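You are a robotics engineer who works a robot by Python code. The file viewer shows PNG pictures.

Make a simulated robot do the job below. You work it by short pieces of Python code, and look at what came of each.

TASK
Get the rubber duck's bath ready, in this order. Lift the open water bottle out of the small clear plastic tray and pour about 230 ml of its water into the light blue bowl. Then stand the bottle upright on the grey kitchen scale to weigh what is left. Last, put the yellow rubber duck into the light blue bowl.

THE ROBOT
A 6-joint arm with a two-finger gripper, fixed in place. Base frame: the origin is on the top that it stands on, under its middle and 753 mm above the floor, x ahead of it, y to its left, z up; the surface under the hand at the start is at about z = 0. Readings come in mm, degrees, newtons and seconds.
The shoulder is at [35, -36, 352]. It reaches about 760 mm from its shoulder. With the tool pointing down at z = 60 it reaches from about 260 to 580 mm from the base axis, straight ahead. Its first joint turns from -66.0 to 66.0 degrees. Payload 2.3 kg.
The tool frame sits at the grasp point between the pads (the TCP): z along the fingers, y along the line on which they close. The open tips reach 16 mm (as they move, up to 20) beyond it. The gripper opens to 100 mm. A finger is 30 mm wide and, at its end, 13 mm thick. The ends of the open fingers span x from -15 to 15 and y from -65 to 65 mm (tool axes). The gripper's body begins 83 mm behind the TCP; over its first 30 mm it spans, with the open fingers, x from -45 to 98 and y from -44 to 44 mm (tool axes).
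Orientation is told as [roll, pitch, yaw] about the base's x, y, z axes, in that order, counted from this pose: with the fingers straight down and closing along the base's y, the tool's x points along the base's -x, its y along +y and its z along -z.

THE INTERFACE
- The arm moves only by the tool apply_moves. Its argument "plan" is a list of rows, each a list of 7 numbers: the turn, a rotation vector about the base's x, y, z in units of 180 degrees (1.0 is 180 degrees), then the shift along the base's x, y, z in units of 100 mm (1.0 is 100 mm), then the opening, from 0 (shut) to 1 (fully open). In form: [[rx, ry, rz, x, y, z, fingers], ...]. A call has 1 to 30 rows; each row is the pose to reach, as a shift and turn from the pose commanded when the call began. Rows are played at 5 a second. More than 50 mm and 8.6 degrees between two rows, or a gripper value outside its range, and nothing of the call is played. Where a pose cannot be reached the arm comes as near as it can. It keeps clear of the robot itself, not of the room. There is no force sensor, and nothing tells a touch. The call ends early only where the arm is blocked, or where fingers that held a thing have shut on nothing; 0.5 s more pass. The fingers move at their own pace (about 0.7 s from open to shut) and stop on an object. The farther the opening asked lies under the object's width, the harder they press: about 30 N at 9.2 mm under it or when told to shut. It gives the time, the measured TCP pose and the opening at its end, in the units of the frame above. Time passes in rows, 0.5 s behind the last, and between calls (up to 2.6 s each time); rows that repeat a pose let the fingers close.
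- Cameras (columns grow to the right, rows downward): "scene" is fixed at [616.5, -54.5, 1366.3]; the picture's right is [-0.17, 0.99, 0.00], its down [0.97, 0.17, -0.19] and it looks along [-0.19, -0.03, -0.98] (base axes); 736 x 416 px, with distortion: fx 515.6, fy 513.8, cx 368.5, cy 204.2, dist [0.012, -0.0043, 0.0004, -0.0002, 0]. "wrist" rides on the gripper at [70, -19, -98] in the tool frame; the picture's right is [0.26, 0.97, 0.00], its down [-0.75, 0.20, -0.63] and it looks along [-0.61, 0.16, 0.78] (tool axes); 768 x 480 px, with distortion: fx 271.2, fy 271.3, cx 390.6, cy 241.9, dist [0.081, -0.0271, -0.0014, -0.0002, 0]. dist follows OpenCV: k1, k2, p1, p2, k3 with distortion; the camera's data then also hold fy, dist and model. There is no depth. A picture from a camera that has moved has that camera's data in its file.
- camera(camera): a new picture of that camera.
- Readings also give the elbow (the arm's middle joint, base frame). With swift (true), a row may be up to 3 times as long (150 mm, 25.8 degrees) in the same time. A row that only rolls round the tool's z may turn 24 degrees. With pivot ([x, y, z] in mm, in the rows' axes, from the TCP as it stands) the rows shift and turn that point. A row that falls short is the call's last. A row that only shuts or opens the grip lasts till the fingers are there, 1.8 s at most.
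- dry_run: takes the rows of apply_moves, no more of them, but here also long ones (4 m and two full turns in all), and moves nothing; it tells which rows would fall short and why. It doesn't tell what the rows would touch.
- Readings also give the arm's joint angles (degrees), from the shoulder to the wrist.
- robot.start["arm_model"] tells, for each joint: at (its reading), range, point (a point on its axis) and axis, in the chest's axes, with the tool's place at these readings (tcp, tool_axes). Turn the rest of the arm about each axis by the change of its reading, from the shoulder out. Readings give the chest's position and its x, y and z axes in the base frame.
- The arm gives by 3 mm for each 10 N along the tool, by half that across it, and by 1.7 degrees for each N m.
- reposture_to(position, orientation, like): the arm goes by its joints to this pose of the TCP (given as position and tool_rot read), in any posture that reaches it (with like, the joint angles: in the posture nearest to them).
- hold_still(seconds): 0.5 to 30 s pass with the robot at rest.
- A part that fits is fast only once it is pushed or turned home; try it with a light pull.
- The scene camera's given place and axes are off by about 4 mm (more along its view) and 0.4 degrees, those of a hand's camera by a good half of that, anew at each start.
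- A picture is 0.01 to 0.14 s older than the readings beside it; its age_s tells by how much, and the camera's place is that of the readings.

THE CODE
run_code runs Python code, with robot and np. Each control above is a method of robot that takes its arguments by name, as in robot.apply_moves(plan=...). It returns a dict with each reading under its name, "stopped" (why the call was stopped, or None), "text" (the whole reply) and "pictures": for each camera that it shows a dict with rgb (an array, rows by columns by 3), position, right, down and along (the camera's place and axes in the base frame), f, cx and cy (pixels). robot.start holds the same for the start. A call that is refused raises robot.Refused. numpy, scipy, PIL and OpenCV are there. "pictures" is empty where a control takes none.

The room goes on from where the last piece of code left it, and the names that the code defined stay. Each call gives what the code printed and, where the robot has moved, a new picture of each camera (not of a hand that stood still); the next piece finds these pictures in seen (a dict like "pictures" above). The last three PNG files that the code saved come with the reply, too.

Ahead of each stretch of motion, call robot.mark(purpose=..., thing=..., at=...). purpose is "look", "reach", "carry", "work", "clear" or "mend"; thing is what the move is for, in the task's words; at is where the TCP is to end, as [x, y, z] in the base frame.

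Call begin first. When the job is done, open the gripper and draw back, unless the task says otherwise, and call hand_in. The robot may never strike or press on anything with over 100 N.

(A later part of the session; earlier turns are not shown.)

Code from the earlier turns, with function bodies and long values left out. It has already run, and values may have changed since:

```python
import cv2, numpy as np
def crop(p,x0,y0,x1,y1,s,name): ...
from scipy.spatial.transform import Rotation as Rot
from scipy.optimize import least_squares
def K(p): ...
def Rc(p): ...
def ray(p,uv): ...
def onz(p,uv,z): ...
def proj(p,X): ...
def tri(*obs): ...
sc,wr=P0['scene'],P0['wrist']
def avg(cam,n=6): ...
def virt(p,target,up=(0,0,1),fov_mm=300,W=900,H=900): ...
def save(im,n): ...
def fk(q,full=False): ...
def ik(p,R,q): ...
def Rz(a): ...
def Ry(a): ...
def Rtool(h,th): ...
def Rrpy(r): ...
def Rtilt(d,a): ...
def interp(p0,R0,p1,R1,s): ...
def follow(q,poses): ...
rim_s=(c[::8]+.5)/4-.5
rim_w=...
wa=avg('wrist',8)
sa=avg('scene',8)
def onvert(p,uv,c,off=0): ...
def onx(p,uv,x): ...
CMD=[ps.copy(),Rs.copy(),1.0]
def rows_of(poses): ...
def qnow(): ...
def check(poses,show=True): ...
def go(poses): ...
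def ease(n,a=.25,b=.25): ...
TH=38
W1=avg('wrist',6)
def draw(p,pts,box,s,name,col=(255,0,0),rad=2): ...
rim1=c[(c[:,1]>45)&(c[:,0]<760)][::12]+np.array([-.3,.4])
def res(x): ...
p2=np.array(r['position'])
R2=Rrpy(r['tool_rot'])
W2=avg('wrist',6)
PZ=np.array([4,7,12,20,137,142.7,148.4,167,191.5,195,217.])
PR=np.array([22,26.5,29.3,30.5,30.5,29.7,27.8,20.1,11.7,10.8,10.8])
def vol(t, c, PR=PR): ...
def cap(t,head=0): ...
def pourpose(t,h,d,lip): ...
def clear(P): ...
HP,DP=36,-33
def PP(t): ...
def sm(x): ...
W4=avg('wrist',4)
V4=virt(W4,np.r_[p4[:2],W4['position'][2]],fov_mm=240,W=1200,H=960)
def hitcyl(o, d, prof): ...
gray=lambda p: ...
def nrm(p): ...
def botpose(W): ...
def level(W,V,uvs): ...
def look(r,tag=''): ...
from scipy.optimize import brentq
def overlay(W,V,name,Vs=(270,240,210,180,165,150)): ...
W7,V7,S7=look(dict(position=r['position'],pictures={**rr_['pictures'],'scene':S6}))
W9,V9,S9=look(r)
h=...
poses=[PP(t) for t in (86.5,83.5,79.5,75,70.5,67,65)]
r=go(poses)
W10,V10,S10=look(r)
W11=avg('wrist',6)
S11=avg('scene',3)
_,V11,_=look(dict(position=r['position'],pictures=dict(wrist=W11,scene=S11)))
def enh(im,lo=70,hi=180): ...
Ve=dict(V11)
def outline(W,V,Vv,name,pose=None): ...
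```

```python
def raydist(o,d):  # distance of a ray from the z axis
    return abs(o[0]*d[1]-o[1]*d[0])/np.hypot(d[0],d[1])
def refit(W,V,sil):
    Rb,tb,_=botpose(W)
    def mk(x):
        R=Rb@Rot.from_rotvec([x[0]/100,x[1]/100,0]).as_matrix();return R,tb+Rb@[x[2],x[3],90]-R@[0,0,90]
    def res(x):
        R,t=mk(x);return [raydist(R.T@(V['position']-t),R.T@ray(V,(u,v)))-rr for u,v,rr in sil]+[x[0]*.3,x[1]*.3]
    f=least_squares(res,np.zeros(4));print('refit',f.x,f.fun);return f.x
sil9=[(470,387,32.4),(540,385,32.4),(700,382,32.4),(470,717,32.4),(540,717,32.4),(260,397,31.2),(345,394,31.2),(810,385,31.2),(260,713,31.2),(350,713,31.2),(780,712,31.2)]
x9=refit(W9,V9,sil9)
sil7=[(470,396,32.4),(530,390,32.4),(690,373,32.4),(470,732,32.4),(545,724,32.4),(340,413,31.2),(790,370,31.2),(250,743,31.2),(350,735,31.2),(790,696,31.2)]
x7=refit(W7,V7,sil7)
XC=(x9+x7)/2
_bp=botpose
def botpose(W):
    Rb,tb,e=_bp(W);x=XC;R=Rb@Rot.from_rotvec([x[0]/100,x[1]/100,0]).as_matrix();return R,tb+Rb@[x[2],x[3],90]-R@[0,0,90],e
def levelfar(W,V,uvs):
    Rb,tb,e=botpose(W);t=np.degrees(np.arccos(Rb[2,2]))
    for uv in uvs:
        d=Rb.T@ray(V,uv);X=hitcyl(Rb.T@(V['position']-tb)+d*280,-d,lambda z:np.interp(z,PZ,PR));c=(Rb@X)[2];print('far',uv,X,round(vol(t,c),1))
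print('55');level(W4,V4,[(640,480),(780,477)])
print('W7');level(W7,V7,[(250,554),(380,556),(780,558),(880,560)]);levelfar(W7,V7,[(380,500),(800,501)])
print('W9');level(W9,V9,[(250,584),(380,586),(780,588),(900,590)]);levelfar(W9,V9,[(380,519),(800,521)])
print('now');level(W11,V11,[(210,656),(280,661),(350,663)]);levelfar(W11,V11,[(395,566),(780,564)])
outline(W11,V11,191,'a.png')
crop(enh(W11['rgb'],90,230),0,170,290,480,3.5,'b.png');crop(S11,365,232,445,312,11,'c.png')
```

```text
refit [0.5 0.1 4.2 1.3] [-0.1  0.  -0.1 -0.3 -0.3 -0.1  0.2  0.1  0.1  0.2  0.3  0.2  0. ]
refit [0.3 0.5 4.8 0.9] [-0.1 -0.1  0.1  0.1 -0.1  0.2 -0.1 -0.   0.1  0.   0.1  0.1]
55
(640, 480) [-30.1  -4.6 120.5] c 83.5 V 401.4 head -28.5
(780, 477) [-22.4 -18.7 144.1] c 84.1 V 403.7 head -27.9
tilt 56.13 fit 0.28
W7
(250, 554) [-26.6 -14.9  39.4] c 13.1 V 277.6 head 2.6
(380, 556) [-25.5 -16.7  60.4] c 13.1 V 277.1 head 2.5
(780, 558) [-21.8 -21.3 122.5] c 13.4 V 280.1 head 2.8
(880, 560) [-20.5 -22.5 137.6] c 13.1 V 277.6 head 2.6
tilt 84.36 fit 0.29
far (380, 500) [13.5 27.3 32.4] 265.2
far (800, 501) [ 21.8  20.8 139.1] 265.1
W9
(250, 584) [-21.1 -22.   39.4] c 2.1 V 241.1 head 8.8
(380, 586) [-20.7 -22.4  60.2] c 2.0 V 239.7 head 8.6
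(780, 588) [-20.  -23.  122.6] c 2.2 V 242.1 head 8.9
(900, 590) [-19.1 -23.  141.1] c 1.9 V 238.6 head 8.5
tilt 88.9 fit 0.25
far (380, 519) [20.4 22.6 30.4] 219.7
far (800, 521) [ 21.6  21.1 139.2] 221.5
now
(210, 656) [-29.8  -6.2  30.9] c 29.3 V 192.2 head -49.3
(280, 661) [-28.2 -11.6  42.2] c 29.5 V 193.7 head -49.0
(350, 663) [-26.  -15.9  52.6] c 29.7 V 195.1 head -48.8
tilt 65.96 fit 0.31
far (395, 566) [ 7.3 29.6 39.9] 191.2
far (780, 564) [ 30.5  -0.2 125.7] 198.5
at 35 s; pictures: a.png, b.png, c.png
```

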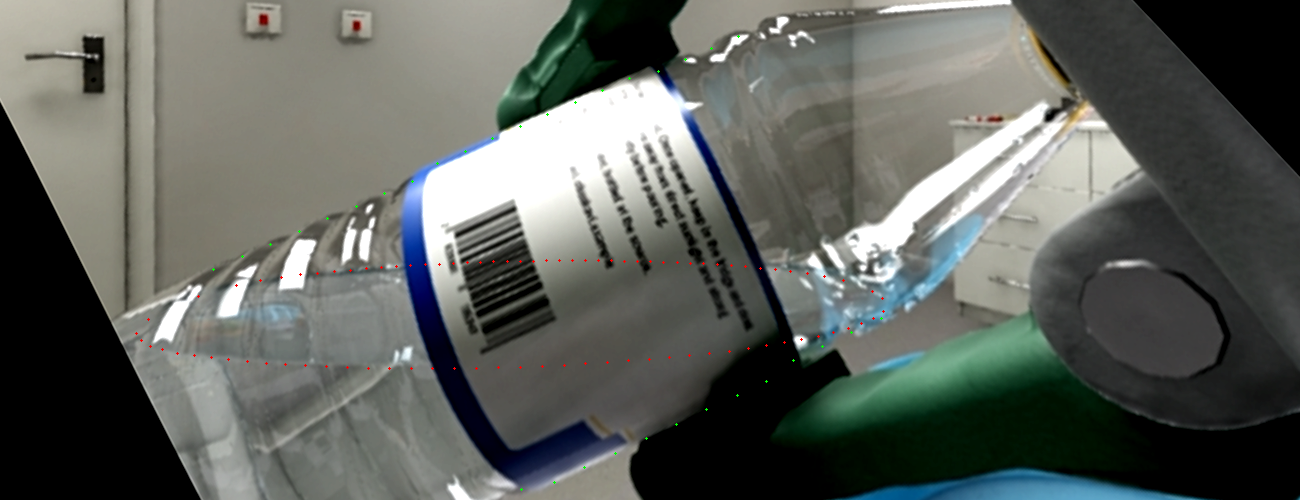

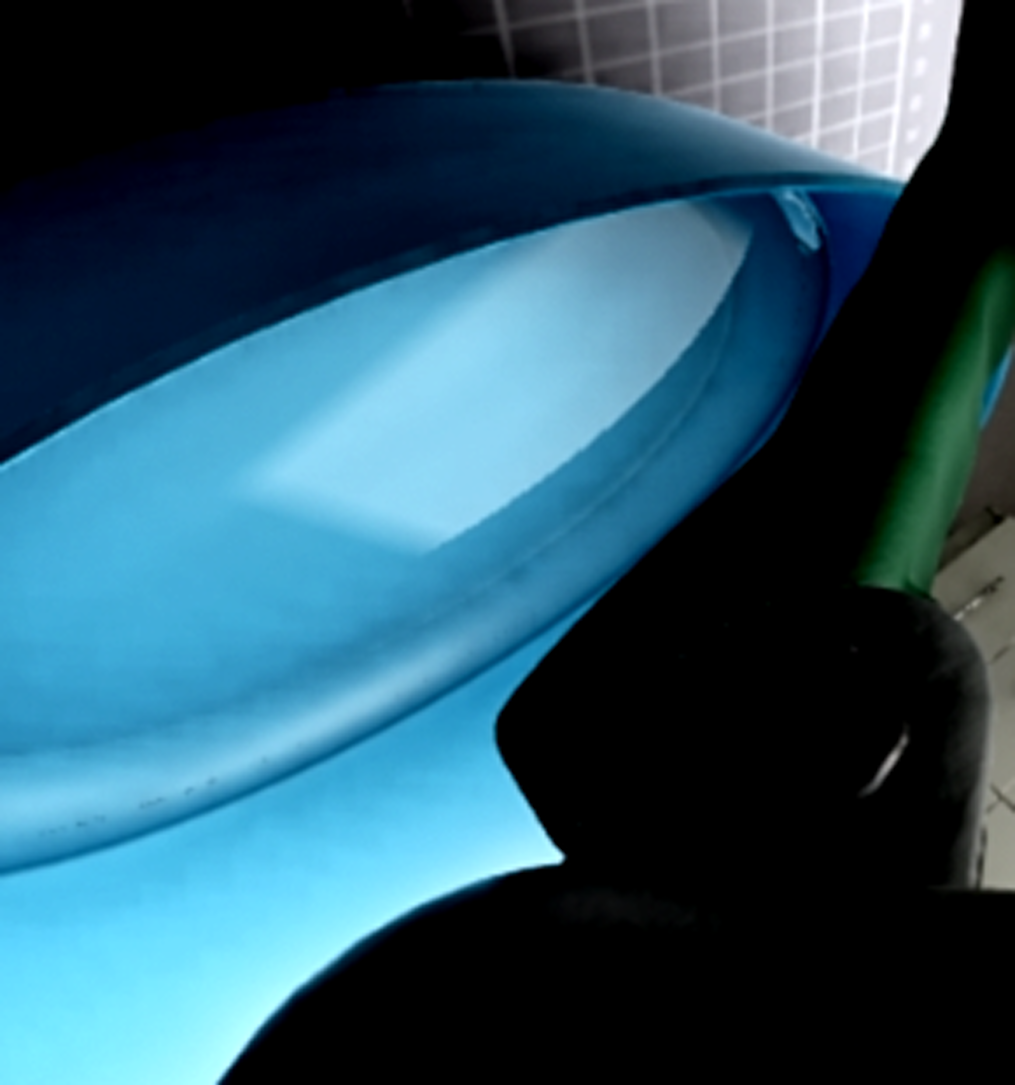

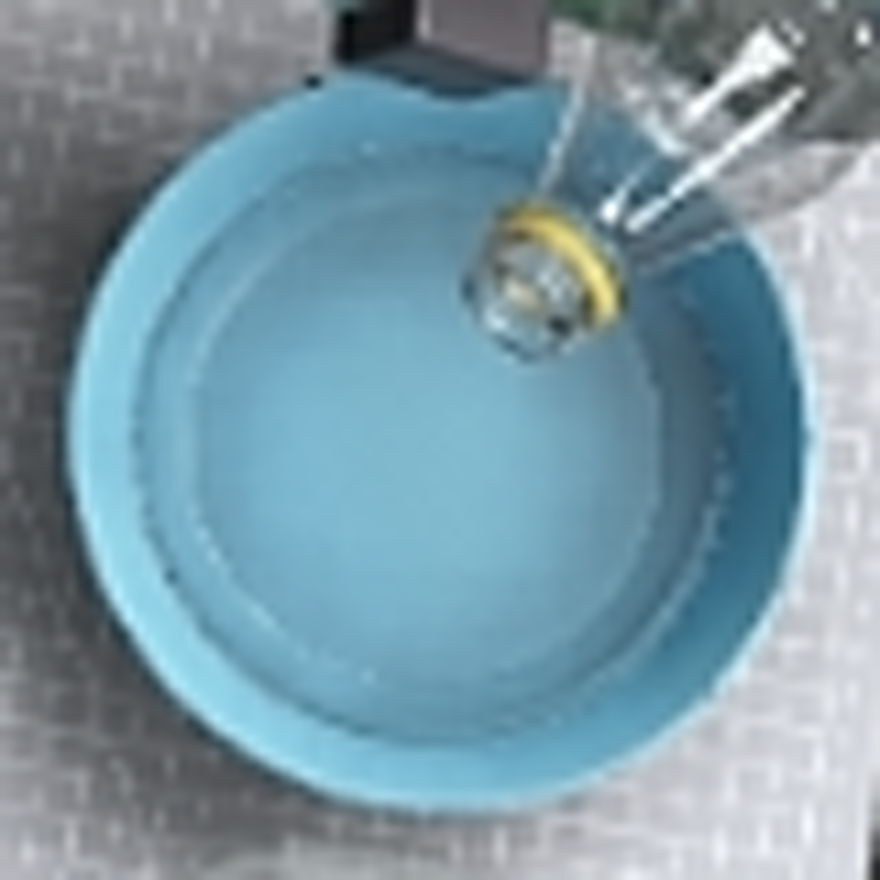

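```python
def cs(a,o,s):return (np.array(a,float)+.5)/s-.5+o
wat_w=cs([(0,875),(150,832),(300,768),(450,688),(580,602),(780,425),(820,330),(829,270),(815,215)],[0,170],3.5)
flo_w=cs([(0,757),(150,733),(480,587),(600,500),(690,405),(730,330)],[0,170],3.5)
rimin_w=cs([(0,463),(150,382),(300,310),(450,255),(600,215),(750,193),(870,194)],[0,170],3.5)
wat_s=cs([(131,440),(150,340),(220,226),(320,162),(430,145),(735,440),(715,550),(640,665),(540,728),(430,747),(320,724),(220,660),(150,550)],[365,232],11)
flo_s=cs([(195,440),(213,535),(272,635),(370,676),(560,640),(640,540),(660,440),(645,365),(260,285),(420,212)],[365,232],11)
def rad(p,uv,z,c):return np.linalg.norm(onz(p,uv,z)[:,:2]-c,axis=1)
def res(x):
    c=x[:2];o=x[4:6]
    return np.r_[(rad(sc,rim_s[::6],x[2],c+o)-x[3]),(rad(wr,rim_w,x[2],c)-x[3])/3,(rad(W1,rim1,x[2],c)-x[3])/2,rad(W11,rimin_w,x[2],c)-x[3]+2,
      rad(S11,wat_s,x[6],c+o)-x[7],rad(W11,wat_w,x[6],c)-x[7],rad(S11,flo_s,x[8],c+o)-x[9],rad(W11,flo_w,x[8],c)-x[9],o/5]
f=least_squares(res,[520,15,61,84,0,0,20,70,4,55]);x=f.x;print(x);print(f.fun)
hh=x[6]-x[8];print('cone',np.pi*hh/3*(x[7]**2+x[7]*x[9]+x[9]**2)/1000,'rounded',np.pi*hh*(x[9]+.66*(x[7]-x[9]))**2/1000)
# label edges, subpixel, in three views
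def lab(W,box,name,s):crop(W,*box,s,name)
lab(W1,(325,125,445,235),'a.png',9);lab(W2,(295,100,495,290),'b.png',5.5);lab(W11,(295,100,495,290),'c.png',5.5)
```

```text
[520.2  18.9  59.8  84.9  -1.9   1.7  21.   70.8  13.3  55.5]
[-0.2 -0.3 -0.5 -0.9 -0.7 -0.8 -0.8 -0.8 -0.8 -0.9 -1.2 -1.1 -1.  -1.1
 -0.4 -0.7  0.9  1.4  1.2  0.4 -0.1 -0.9  0.9  1.1  0.9 -0.7 -1.4 -1.3
 -1.3 -1.7  0.6  0.7  0.8  1.1  1.1  0.9  0.9  0.8  0.7  0.5  0.3  0.5
  0.   0.4  0.4  0.   0.6  0.6  0.8  0.4  0.1 -0.  -0.1 -0.   0.1  0.3
 -0.1  0.2  0.8  0.7  1.2  1.3  1.   0.5  0.4 -0.5 -0.7  0.2  0.4 -0.1
  1.3  0.5  0.1 -0.  -0.2 -0.3  0.1 -0.3 -0.1 -0.2 -0.7 -0.9 -1.   3.5
 -0.1 -0.3 -0.5 -0.5 -0.4  2.5  0.4 -0.5 -0.8 -0.3 -0.1 -0.8 -0.  -0.1
  0.3 -0.2 -0.3  0.   0.7 -0.4  0.3]
cone 96.93435367857356 rounded 104.08313022447247
at 35 s; pictures: a.png, b.png, c.png
```

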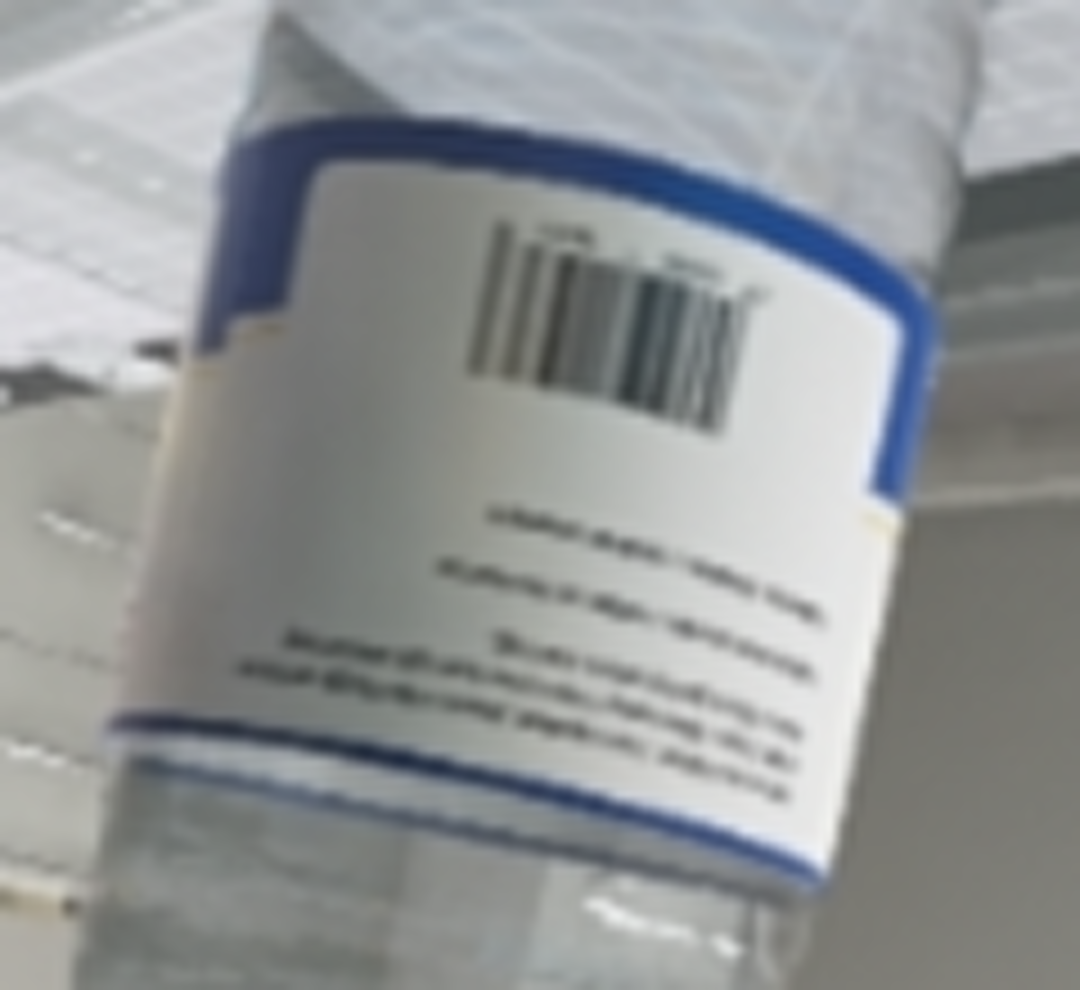

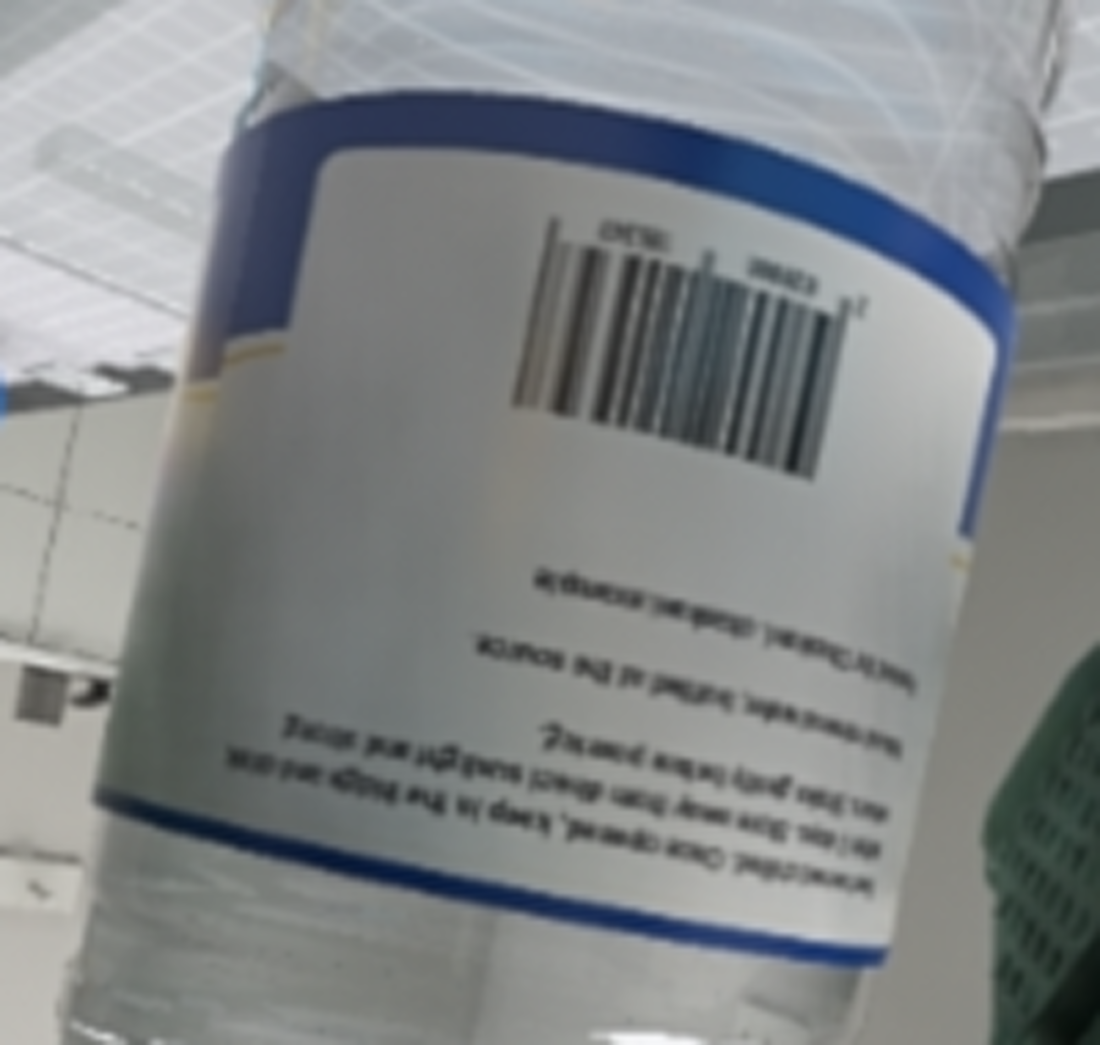

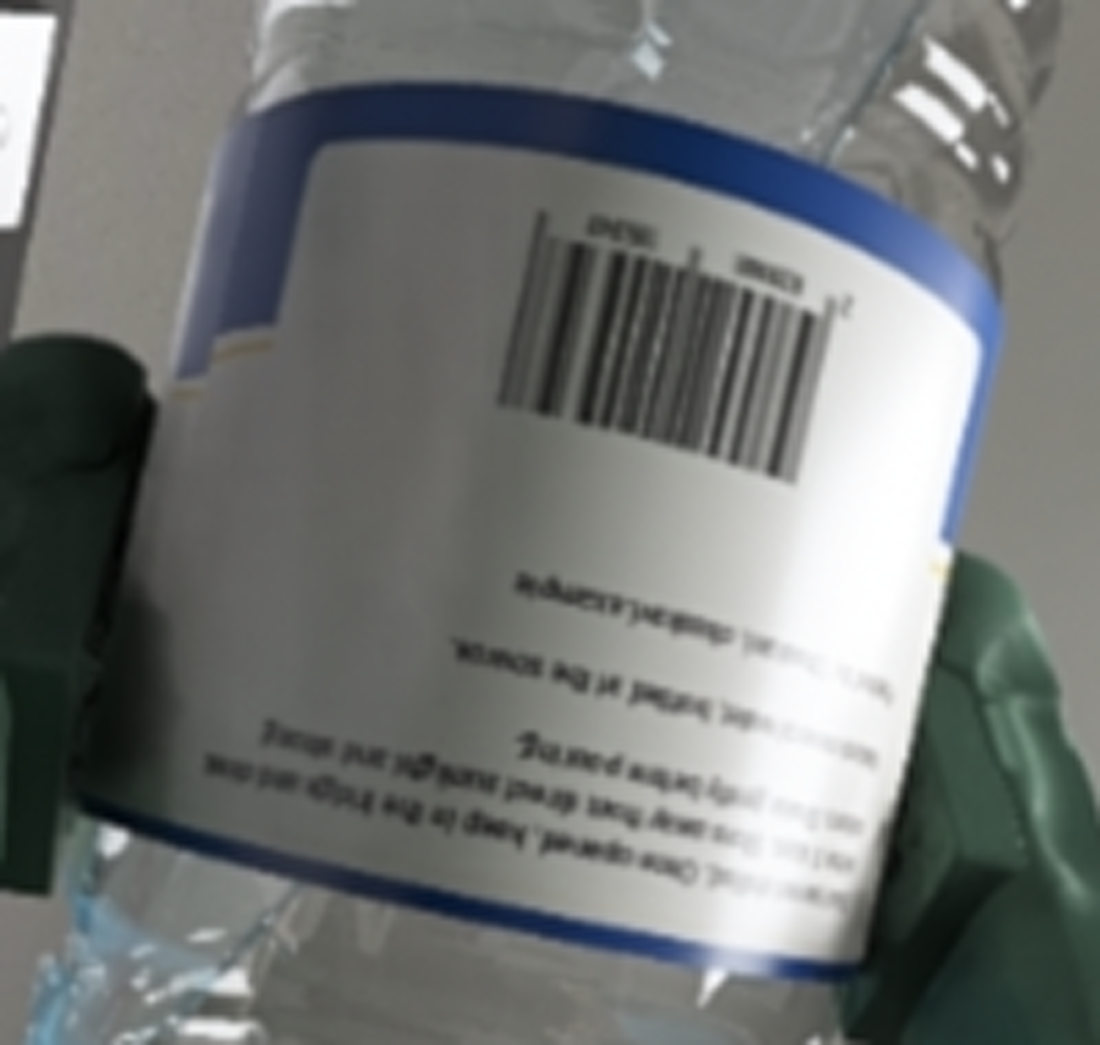

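```python
flo4=np.array([(806,925),(815,890),(850,868),(900,860),(1000,872),(1100,903),(1190,945)],float)
rim4=np.array([(960,708),(1020,717),(1100,745),(1195,785)],float)
def res(x):
    c=x[:2];o=x[4:6]
    return np.r_[(rad(sc,rim_s[::6],x[2],c+o)-x[3]),(rad(wr,rim_w,x[2],c)-x[3])/5,(rad(W1,rim1,x[2],c)-x[3])/4,rad(W11,rimin_w,x[2],c)-x[3]+2,(rad(V4,rim4,x[2],c)-x[3])/2,
      rad(S11,wat_s,x[6],c+o)-x[7],rad(W11,wat_w,x[6],c)-x[7],rad(S11,flo_s,x[8]+4,c+o)-x[9],rad(V4,flo4,x[8],c)-x[9],o/5]
f=least_squares(res,[520,15,61,84,0,0,20,70,4,55],loss='soft_l1');x=f.x;print(x);print(f.fun[-9:]);XB=x
hh=x[6]-x[8];print('cone',np.pi*hh/3*(x[7]**2+x[7]*x[9]+x[9]**2)/1000,'rounded',np.pi*hh*(x[9]+.66*(x[7]-x[9]))**2/1000)
L1=dict(lo=cs([(300,122),(400,116),(550,135),(700,173),(850,243)],[325,125],9),hi=cs([(200,733),(400,762),(600,813),(750,861)],[325,125],9),sil=cs([(222,175),(192,345),(108,728),(940,330),(907,500),(828,875)],[325,125],9),hifar=cs([(250,784),(450,828),(650,878)],[325,125],9))
L2=dict(lo=cs([(320,101),(450,90),(600,105),(750,141),(900,205)],[295,100],5.5),hi=cs([(200,838),(400,888),(600,930),(800,962)],[295,100],5.5),sil=cs([(222,165),(183,370),(95,795),(1018,310),(975,535),(889,955)],[295,100],5.5))
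L3=dict(lo=cs([(320,90),(450,81),(600,100),(750,139),(900,209)],[295,100],5.5),hi=cs([(200,850),(400,903),(600,947),(800,979)],[295,100],5.5),sil=cs([(213,170),(172,370),(1002,320),(956,545)],[295,100],5.5))
def lres(W,L,R,t,rr,zl,zh):
    o=R.T@(W['position']-t);out=[]
    for k,z in(('lo',zl),('hi',zh)):
        for d in ray(W,L[k])@R:
            A=d[0]**2+d[1]**2;B=o[0]*d[0]+o[1]*d[1];C=o[0]**2+o[1]**2-rr**2
            s=(-B-np.sqrt(max(B*B-A*C,0)))/A;out.append(o[2]+s*d[2]-z)
    return np.r_[out,[raydist(o,d)-rr for d in ray(W,L['sil'])@R]]
def res(x):
    R=Rot.from_rotvec([x[5]/100,x[6]/100,0]).as_matrix();t=np.r_[x[:2],90]-R@[0,0,90]
    return np.r_[lres(W1,L1,R,t+x[7:10],*x[2:5]),lres(W2,L2,R,t,*x[2:5]),x[7:10]*.2]
f=least_squares(res,[702,18,32.3,63.6,115,0,0,0,0,0]);xl=f.x;print('label',np.round(xl,2).tolist(),np.abs(f.fun).max())
Rb,tb,_=_bp(W11)
def mk(x):
    R=Rb@Rot.from_rotvec([x[0]/100,x[1]/100,0]).as_matrix();return R,tb+Rb@[x[2],x[3],90+x[4]]-R@[0,0,90]
f=least_squares(lambda x:lres(W11,L3,*mk(x),*xl[2:5]),np.zeros(5));print('in hand',f.x,np.abs(f.fun).max());XD=f.x
def botpose(W):
    Rb,tb,e=_bp(W);x=XD;R=Rb@Rot.from_rotvec([x[0]/100,x[1]/100,0]).as_matrix();return R,tb+Rb@[x[2],x[3],90+x[4]]-R@[0,0,90],e
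print('55');level(W4,V4,[(640,480),(780,477)])
print('W7');level(W7,V7,[(250,554),(780,558)]);levelfar(W7,V7,[(380,500),(800,501)])
print('W9');level(W9,V9,[(250,584),(780,588)]);levelfar(W9,V9,[(380,519),(800,521)])
print('now');level(W11,V11,[(210,656),(280,661),(350,663)]);levelfar(W11,V11,[(395,566),(780,564)])
outline(W9,V9,228,'a.png');outline(W4,V4,398,'b.png')
```

```text
[519.   18.1  59.9  84.3  -0.7   2.5  21.4  70.8  11.5  55.1]
[-0.   0.  -2.9 -4.7 -0.8  7.6 13.6 -0.1  0.5]
cone 122.93973286303552 rounded 132.25275930108128
label [701.16, 17.15, 31.86, 67.47, 116.17, 1.43, -1.48, -0.67, 0.78, 0.09] 0.3005547569702003
in hand [ 2.1 -2.6  0.8 -1.1  0.1] 0.7317262712788803
55
(640, 480) [-29.9  -6.  120.5] c 83.1 V 395.5 head -30.8
(780, 477) [-22.6 -19.2 142.4] c 83.6 V 397.7 head -30.2
tilt 55.55 fit 0.28
W7
(250, 554) [-26.5 -15.1  42.3] c 13.5 V 271.4 head 0.8
(780, 558) [-21.7 -21.4 122.6] c 14.4 V 280.9 head 1.7
tilt 83.82 fit 0.29
far (380, 500) [13.9 27.2 32.4] 255.7
far (800, 501) [ 22.5  20.6 136.9] 261.3
W9
(250, 584) [-21.1 -22.   42.1] c 2.5 V 234.4 head 6.9
(780, 588) [-20.  -23.  122.6] c 3.4 V 244.3 head 7.8
tilt 88.3 fit 0.25
far (380, 519) [20.7 22.4 30.4] 209.1
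far (800, 521) [ 22.3  20.8 136.9] 217.9
now
(210, 656) [-29.7  -6.8  33.8] c 29.9 V 192.1 head -50.6
(280, 661) [-28.  -12.   45.1] c 30.3 V 194.4 head -50.3
(350, 663) [-25.9 -16.2  55.4] c 30.6 V 196.6 head -50.0
tilt 65.38 fit 0.31
far (395, 566) [ 7.9 29.4 40. ] 187.7
far (780, 564) [ 30.5  -0.  124. ] 200.5
at 35 s; pictures: a.png, b.png
```

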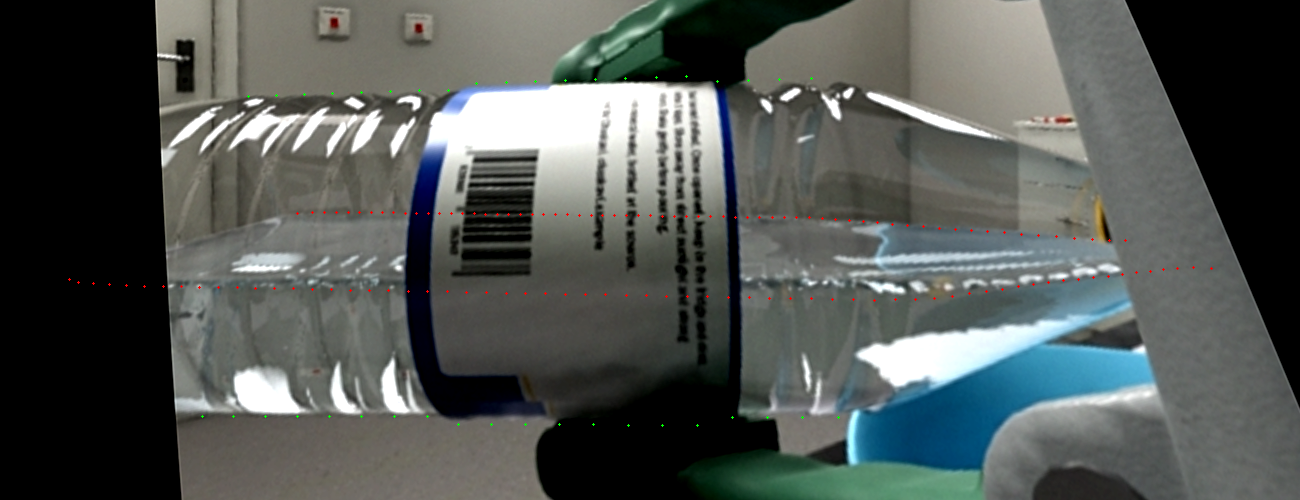

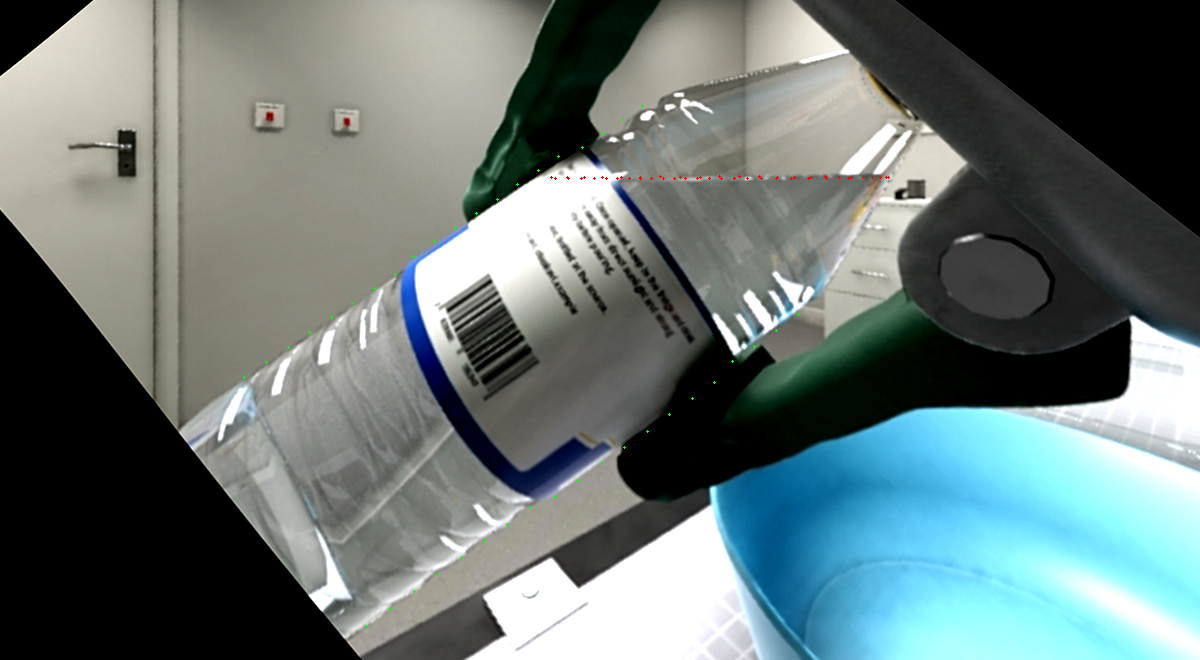

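```python
ts=[67,71,76,81,84.5,87,88.5,89.2]+list(np.linspace(89.5,89.8,13))+[88,84.5,80,75,70.5,67,65]
poses=[PP(t) for t in ts]
robot.mark(purpose='work',thing='top up the water in the light blue bowl',at=poses[-1][0].tolist())
r=go(poses)
W12=avg('wrist',3);S12=avg('scene',2)
_,V12,_=look(dict(position=r['position'],pictures=dict(wrist=W12,scene=S12)))
Ve=dict(V12);Ve['rgb']=enh(V12['rgb']);overlay(W12,Ve,'a.png',(195,180,165,150,135))
crop(enh(W12['rgb'],90,230),0,170,290,480,3.5,'c.png')
```

```text
clock: 41.0
position: [413.7, 84.5, 120.8]
tool_rot: [58.4, -7.8, 2.7]
grip_width: 61.6
joint angles: [13.5, 64.0, 0.0, 100.3, 70.1, 63.0, -81.9]
elbow: [319.6, -75.5, 461.9]
joints allow a turn about the tool's z of: [250.0, -90.0]
chest position: [-1.0, 0.5, 351.8]
chest axes: [[1.0, 0.0, 0.0], [0.0, 1.0, 0.0], [0.0, 0.0, 1.0]]
stopped None err [0.  0.5 0.5] [-0.21, -0.16, 0.23]
a.png tilt 65.19 cap 459
at 41 s; pictures: scene, wrist, b.png, a.png, c.png
```

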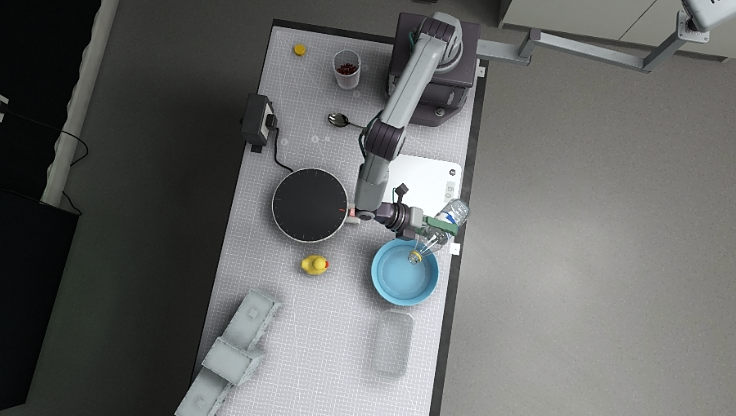

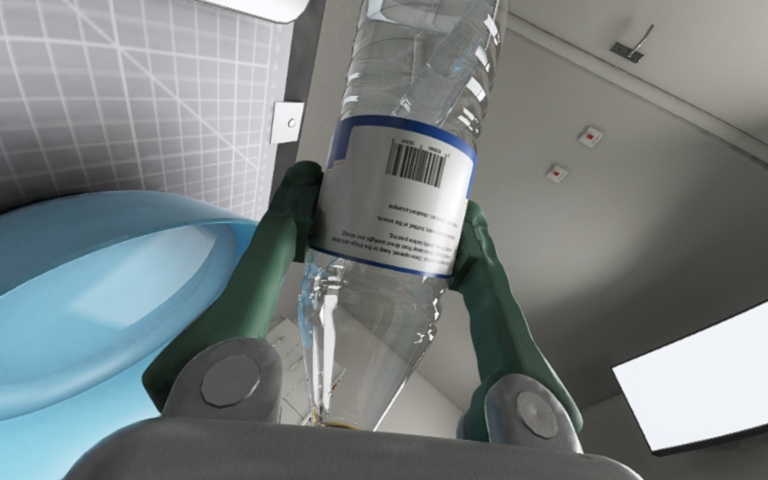

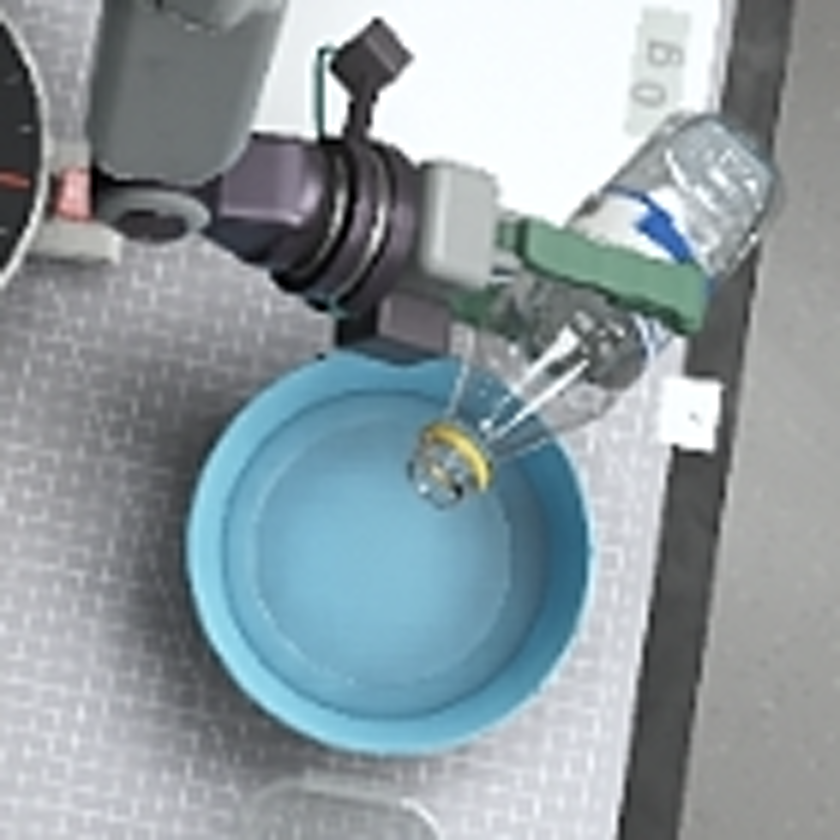

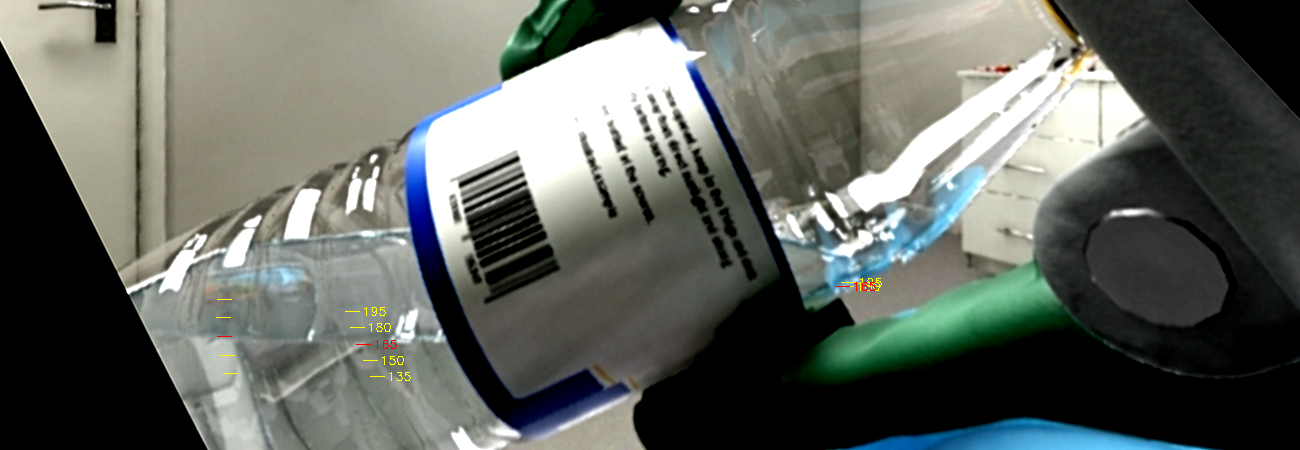

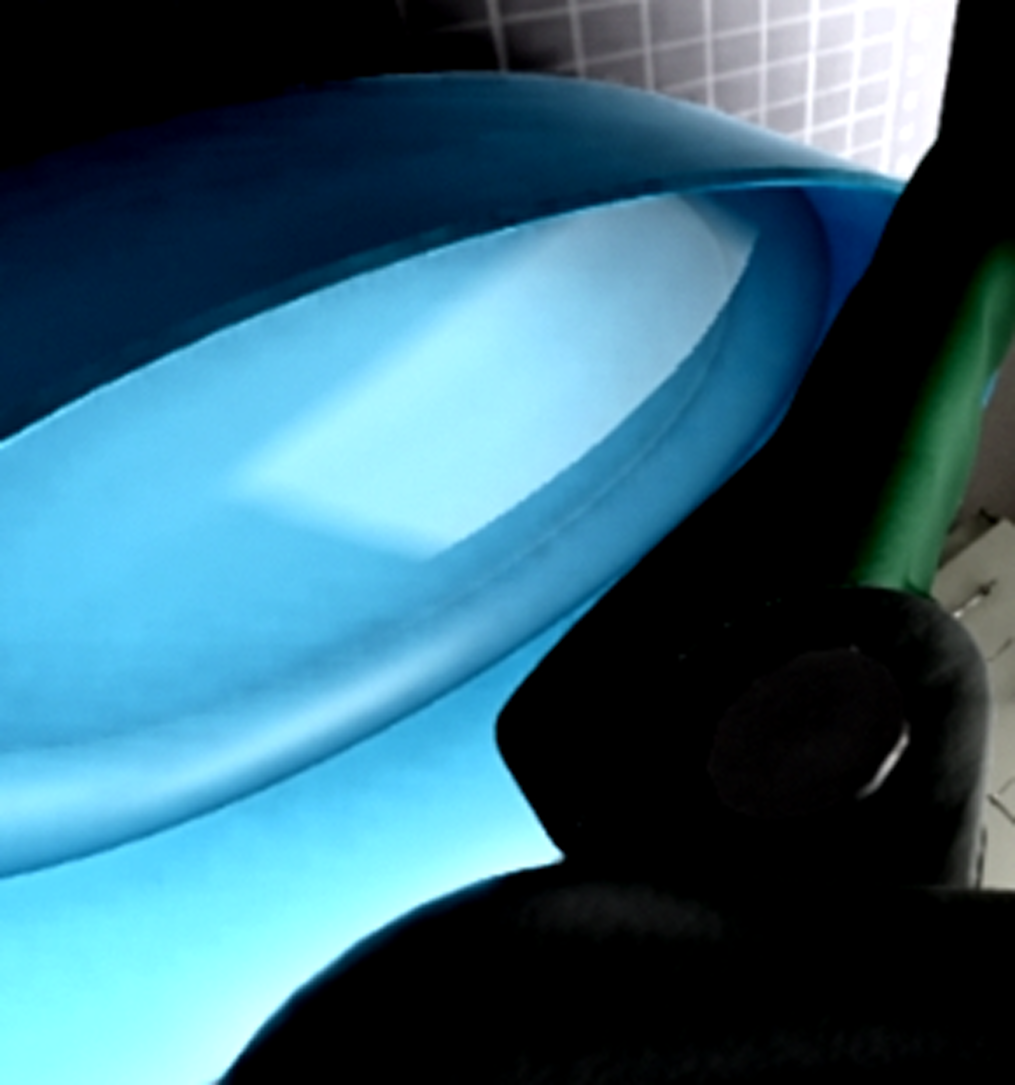

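```python
def blob(p,seed,thr,box=None):
    g=p['rgb'].astype(np.float32).mean(2);g=cv2.resize(g,None,fx=3,fy=3,interpolation=cv2.INTER_CUBIC);m=(g>thr).astype(np.uint8)
    m=cv2.morphologyEx(m,cv2.MORPH_OPEN,np.ones((13,13),np.uint8))
    n,l=cv2.connectedComponents(m);m=(l==l[seed[1]*3,seed[0]*3]).astype(np.uint8)
    c=max(cv2.findContours(m,cv2.RETR_EXTERNAL,cv2.CHAIN_APPROX_NONE)[0],key=len)[:,0];return (c+.5)/3-.5
crop(wa,465,75,690,240,5,'a.png');crop(W9,0,0,290,140,4,'b.png');crop(sa,365,142,475,232,10,'c.png')
Rb,tb,_=_bp(W12);pn=np.array(r['position']);Rn=Rrpy(r['tool_rot'])
AX=Rn.T@Rb[:,2];print(np.degrees(Rtool(0,TH)@AX)[:2],Rb.T@(pn-tb))
Rb,tb,_=_bp(W2);print(np.degrees(Rtool(0,TH)@R2.T@Rb[:,2])[:2],Rb.T@(p2-tb))
```

```text
[ 0.2 -0.7] [  0.6   0.5 100.6]
[-0.3 -0.1] [ -1.7  -0.6 103.3]
at 41 s; pictures: a.png, b.png, c.png
```

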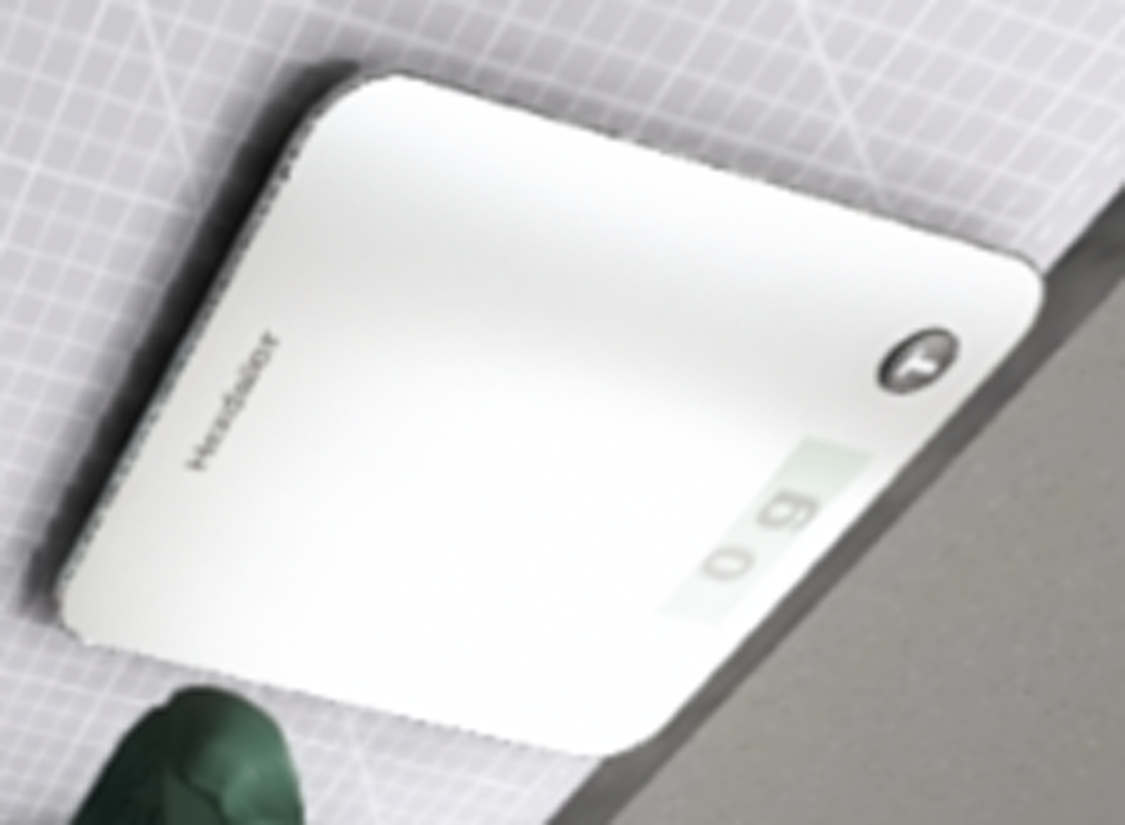

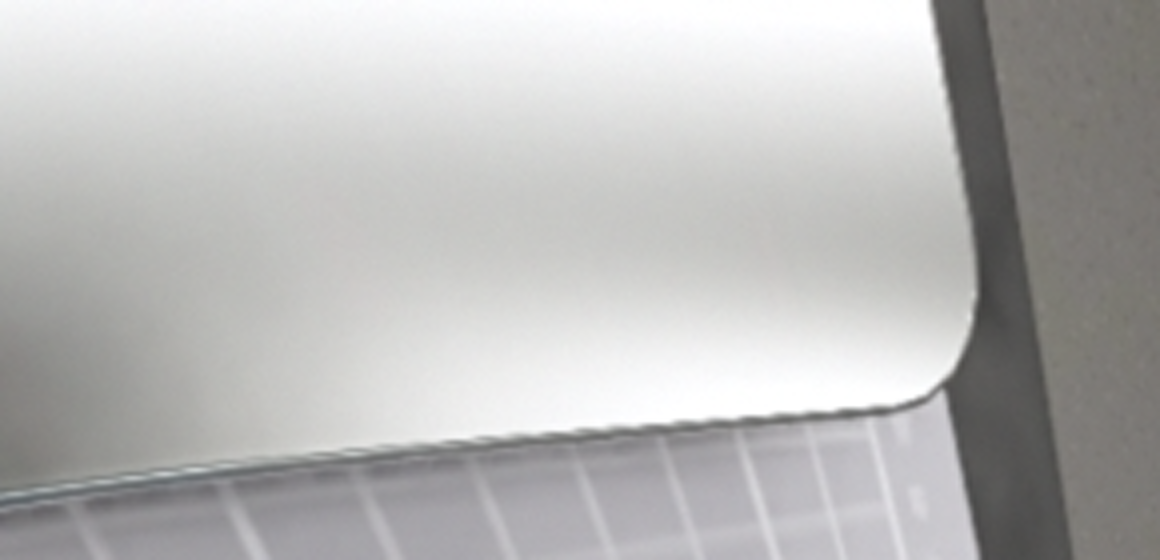

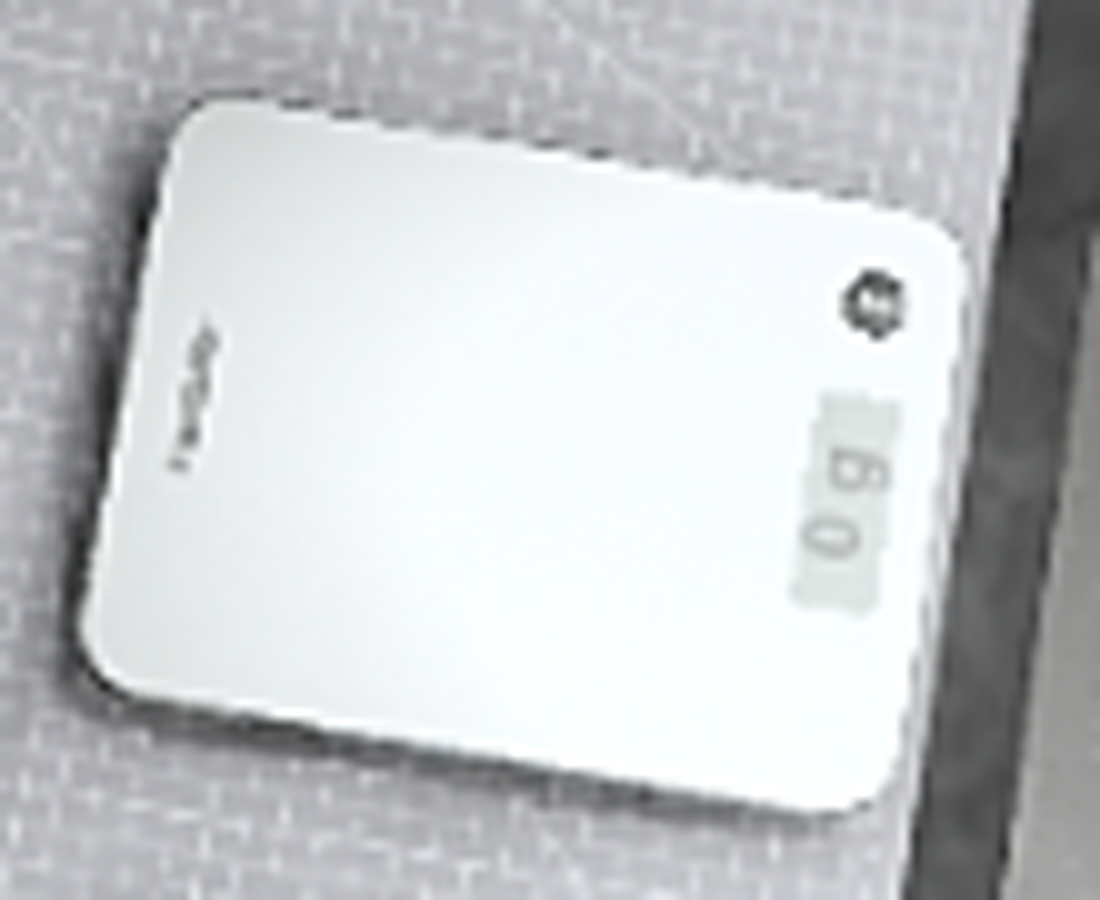

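```python
E=[(wa,cs([(450,86),(700,164),(980,250)],[465,75],5),0,-1),(wa,cs([(140,654),(350,701),(560,750)],[465,75],5),0,1),(wa,cs([(300,150),(190,345),(75,570)],[465,75],5),1,-1),(wa,cs([(1020,340),(850,522),(680,712)],[465,75],5),1,1),
(W9,cs([(100,484),(500,438),(850,411)],[0,0],4),0,1),(W9,cs([(933,10),(970,220)],[0,0],4),1,1),
(sa,cs([(280,107),(560,152),(860,203)],[365,142],10),0,-1),(sa,cs([(170,700),(480,755),(780,806)],[365,142],10),0,1),(sa,cs([(162,190),(122,390),(85,600)],[365,142],10),1,-1),(sa,cs([(960,310),(932,520),(902,730)],[365,142],10),1,1)]
def res(x):
    out=[]
    for p,uv,k,s in E:
        X=(onz(p,uv,x[2])-np.r_[x[:2]+(x[6:8] if p is sa else 0),0])@Rz(x[3]);out+=list((X[:,k]-s*x[4+k])*(2 if p is W9 else 1))
    return np.r_[out,x[6:8]/4]
f=least_squares(res,[288,20,20,0,85,110,0,0]);print(f.x,f.fun)
HS=85
Rsc=Rtool(HS,TH);ax=Rsc@AX;Rsc=Rot.from_rotvec(np.cross(ax,[0,0,1])).as_matrix()@Rsc
pa=np.array([292,14,138.]);p_0=CMD[0].copy();N=16;poses=[]
Rcorr=Rot.from_matrix(Rsc@Rtool(HS,TH).T).as_rotvec()
for i,s in enumerate(ease(N,.25,.35),1):
    p=p_0+(pa-p_0)*s;p[2]+=22*np.sin(np.pi*i/N)**2
    poses.append((p,Rot.from_rotvec(Rcorr*s).as_matrix()@Rtilt(DP,65*(1-s))@Rtool(HP+(HS-HP)*s,TH)))
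check(poses);print(np.array([clear(P) for P in poses]))
```

```text
[291.2  15.1  17.7   0.3  83.2 109.3  -4.2   5.8] [-0.2  0.8  1.6 -0.3 -0.6  0.1  0.7 -0.8  0.5 -2.2 -3.  -1.3 -0.2 -0.5
  0.2  1.7  1.1 -0.9 -1.  -0.3 -0.1  0.9  1.2  1.  -0.6 -0.8  0.1  0.5
  0.3 -1.1  1.4]
[412.3  83.3 121.3] 1.9 0.9 [ 13.8  64.  100.8  70.5  63.1 -83.2   0. ]
[408.3  80.9 124.3] 5.6 2.7 [ 14.4  63.1 102.7  71.3  62.8 -87.4   0. ]
[401.5  77.  128.8] 9.1 4.6 [ 15.3  61.9 105.6  72.5  62.6 -94.3   0. ]
[392.   71.5 134.4] 12.3 6.4 [  16.7   60.5  109.2   73.7   62.4 -103.7    0. ]
[381.1  65.3 140.2] 13.8 7.3 [  18.3   59.   112.8   74.3   62.3 -113.8    0. ]
[370.2  59.  145.4] 13.6 7.3 [  19.9   57.8  115.8   74.3   62.2 -123.3    0. ]
[359.4  52.8 149.4] 13.1 7.3 [  21.5   56.6  118.3   73.8   62.  -132.4    0. ]
[348.5  46.5 151.8] 12.8 7.3 [  23.    55.7  120.5   72.8   61.5 -141.     0. ]
[337.6  40.3 152.5] 12.6 7.3 [  24.4   54.9  122.4   71.7   60.5 -149.4    0. ]
[326.8  34.  151.7] 12.6 7.3 [  25.7   54.1  124.2   70.4   59.2 -157.5    0. ]
[316.3  28.  149.7] 12.3 7.1 [  26.9   53.4  125.9   69.3   57.4 -165.2    0. ]
[307.5  22.9 146.7] 10.5 5.9 [  27.7   52.9  127.4   68.6   55.5 -171.7    0. ]
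[300.7  19.  143.5] 8.5 4.6 [  28.4   52.6  128.5   68.2   53.8 -176.9    0. ]
[295.9  16.2 140.7] 6.3 3.3 [  28.8   52.5  129.4   68.2   52.5 -180.7    0. ]
[293.   14.6 138.7] 3.9 2.0 [  29.    52.4  129.9   68.2   51.6 -183.     0. ]
[292.  14. 138.] 1.3 0.7 [  29.1   52.4  130.1   68.2   51.3 -183.8    0. ]
n 16 max 13.8 7.3 dq [ 1.6  1.4  3.6  1.2  1.9 10.1]
would fall short: row 13, 14, 15, 16 (row 13: joint 6 at its end (1 is at the shoulder); short by 7.0 mm and 3.0 degrees; another posture of the arm reaches the last pose)
[[ 40.4  54.5  18.2  63.2]
 [ 44.6  54.8  21.   66. ]
 [ 51.1  55.2  25.4  70.5]
 [ 59.5  55.6  33.1  76.6]
 [ 68.5  55.8  43.1  83.8]
 [ 76.8  55.4  53.3  91.3]
 [ 83.9  55.   62.1  97. ]
 [ 89.8  54.   69.3  97.5]
 [ 94.8  52.4  76.1  98.6]
 [ 99.1  50.2  82.9 100.6]
 [103.   47.8  89.6 103.3]
 [106.1  45.4  94.9 105.9]
 [108.4  43.   99.  107.9]
 [110.1  41.  101.7 109.2]
 [111.2  39.5 103.4 109.5]
 [111.6  38.7 103.9 109. ]]
at 41 s; pictures: scene, wrist
```

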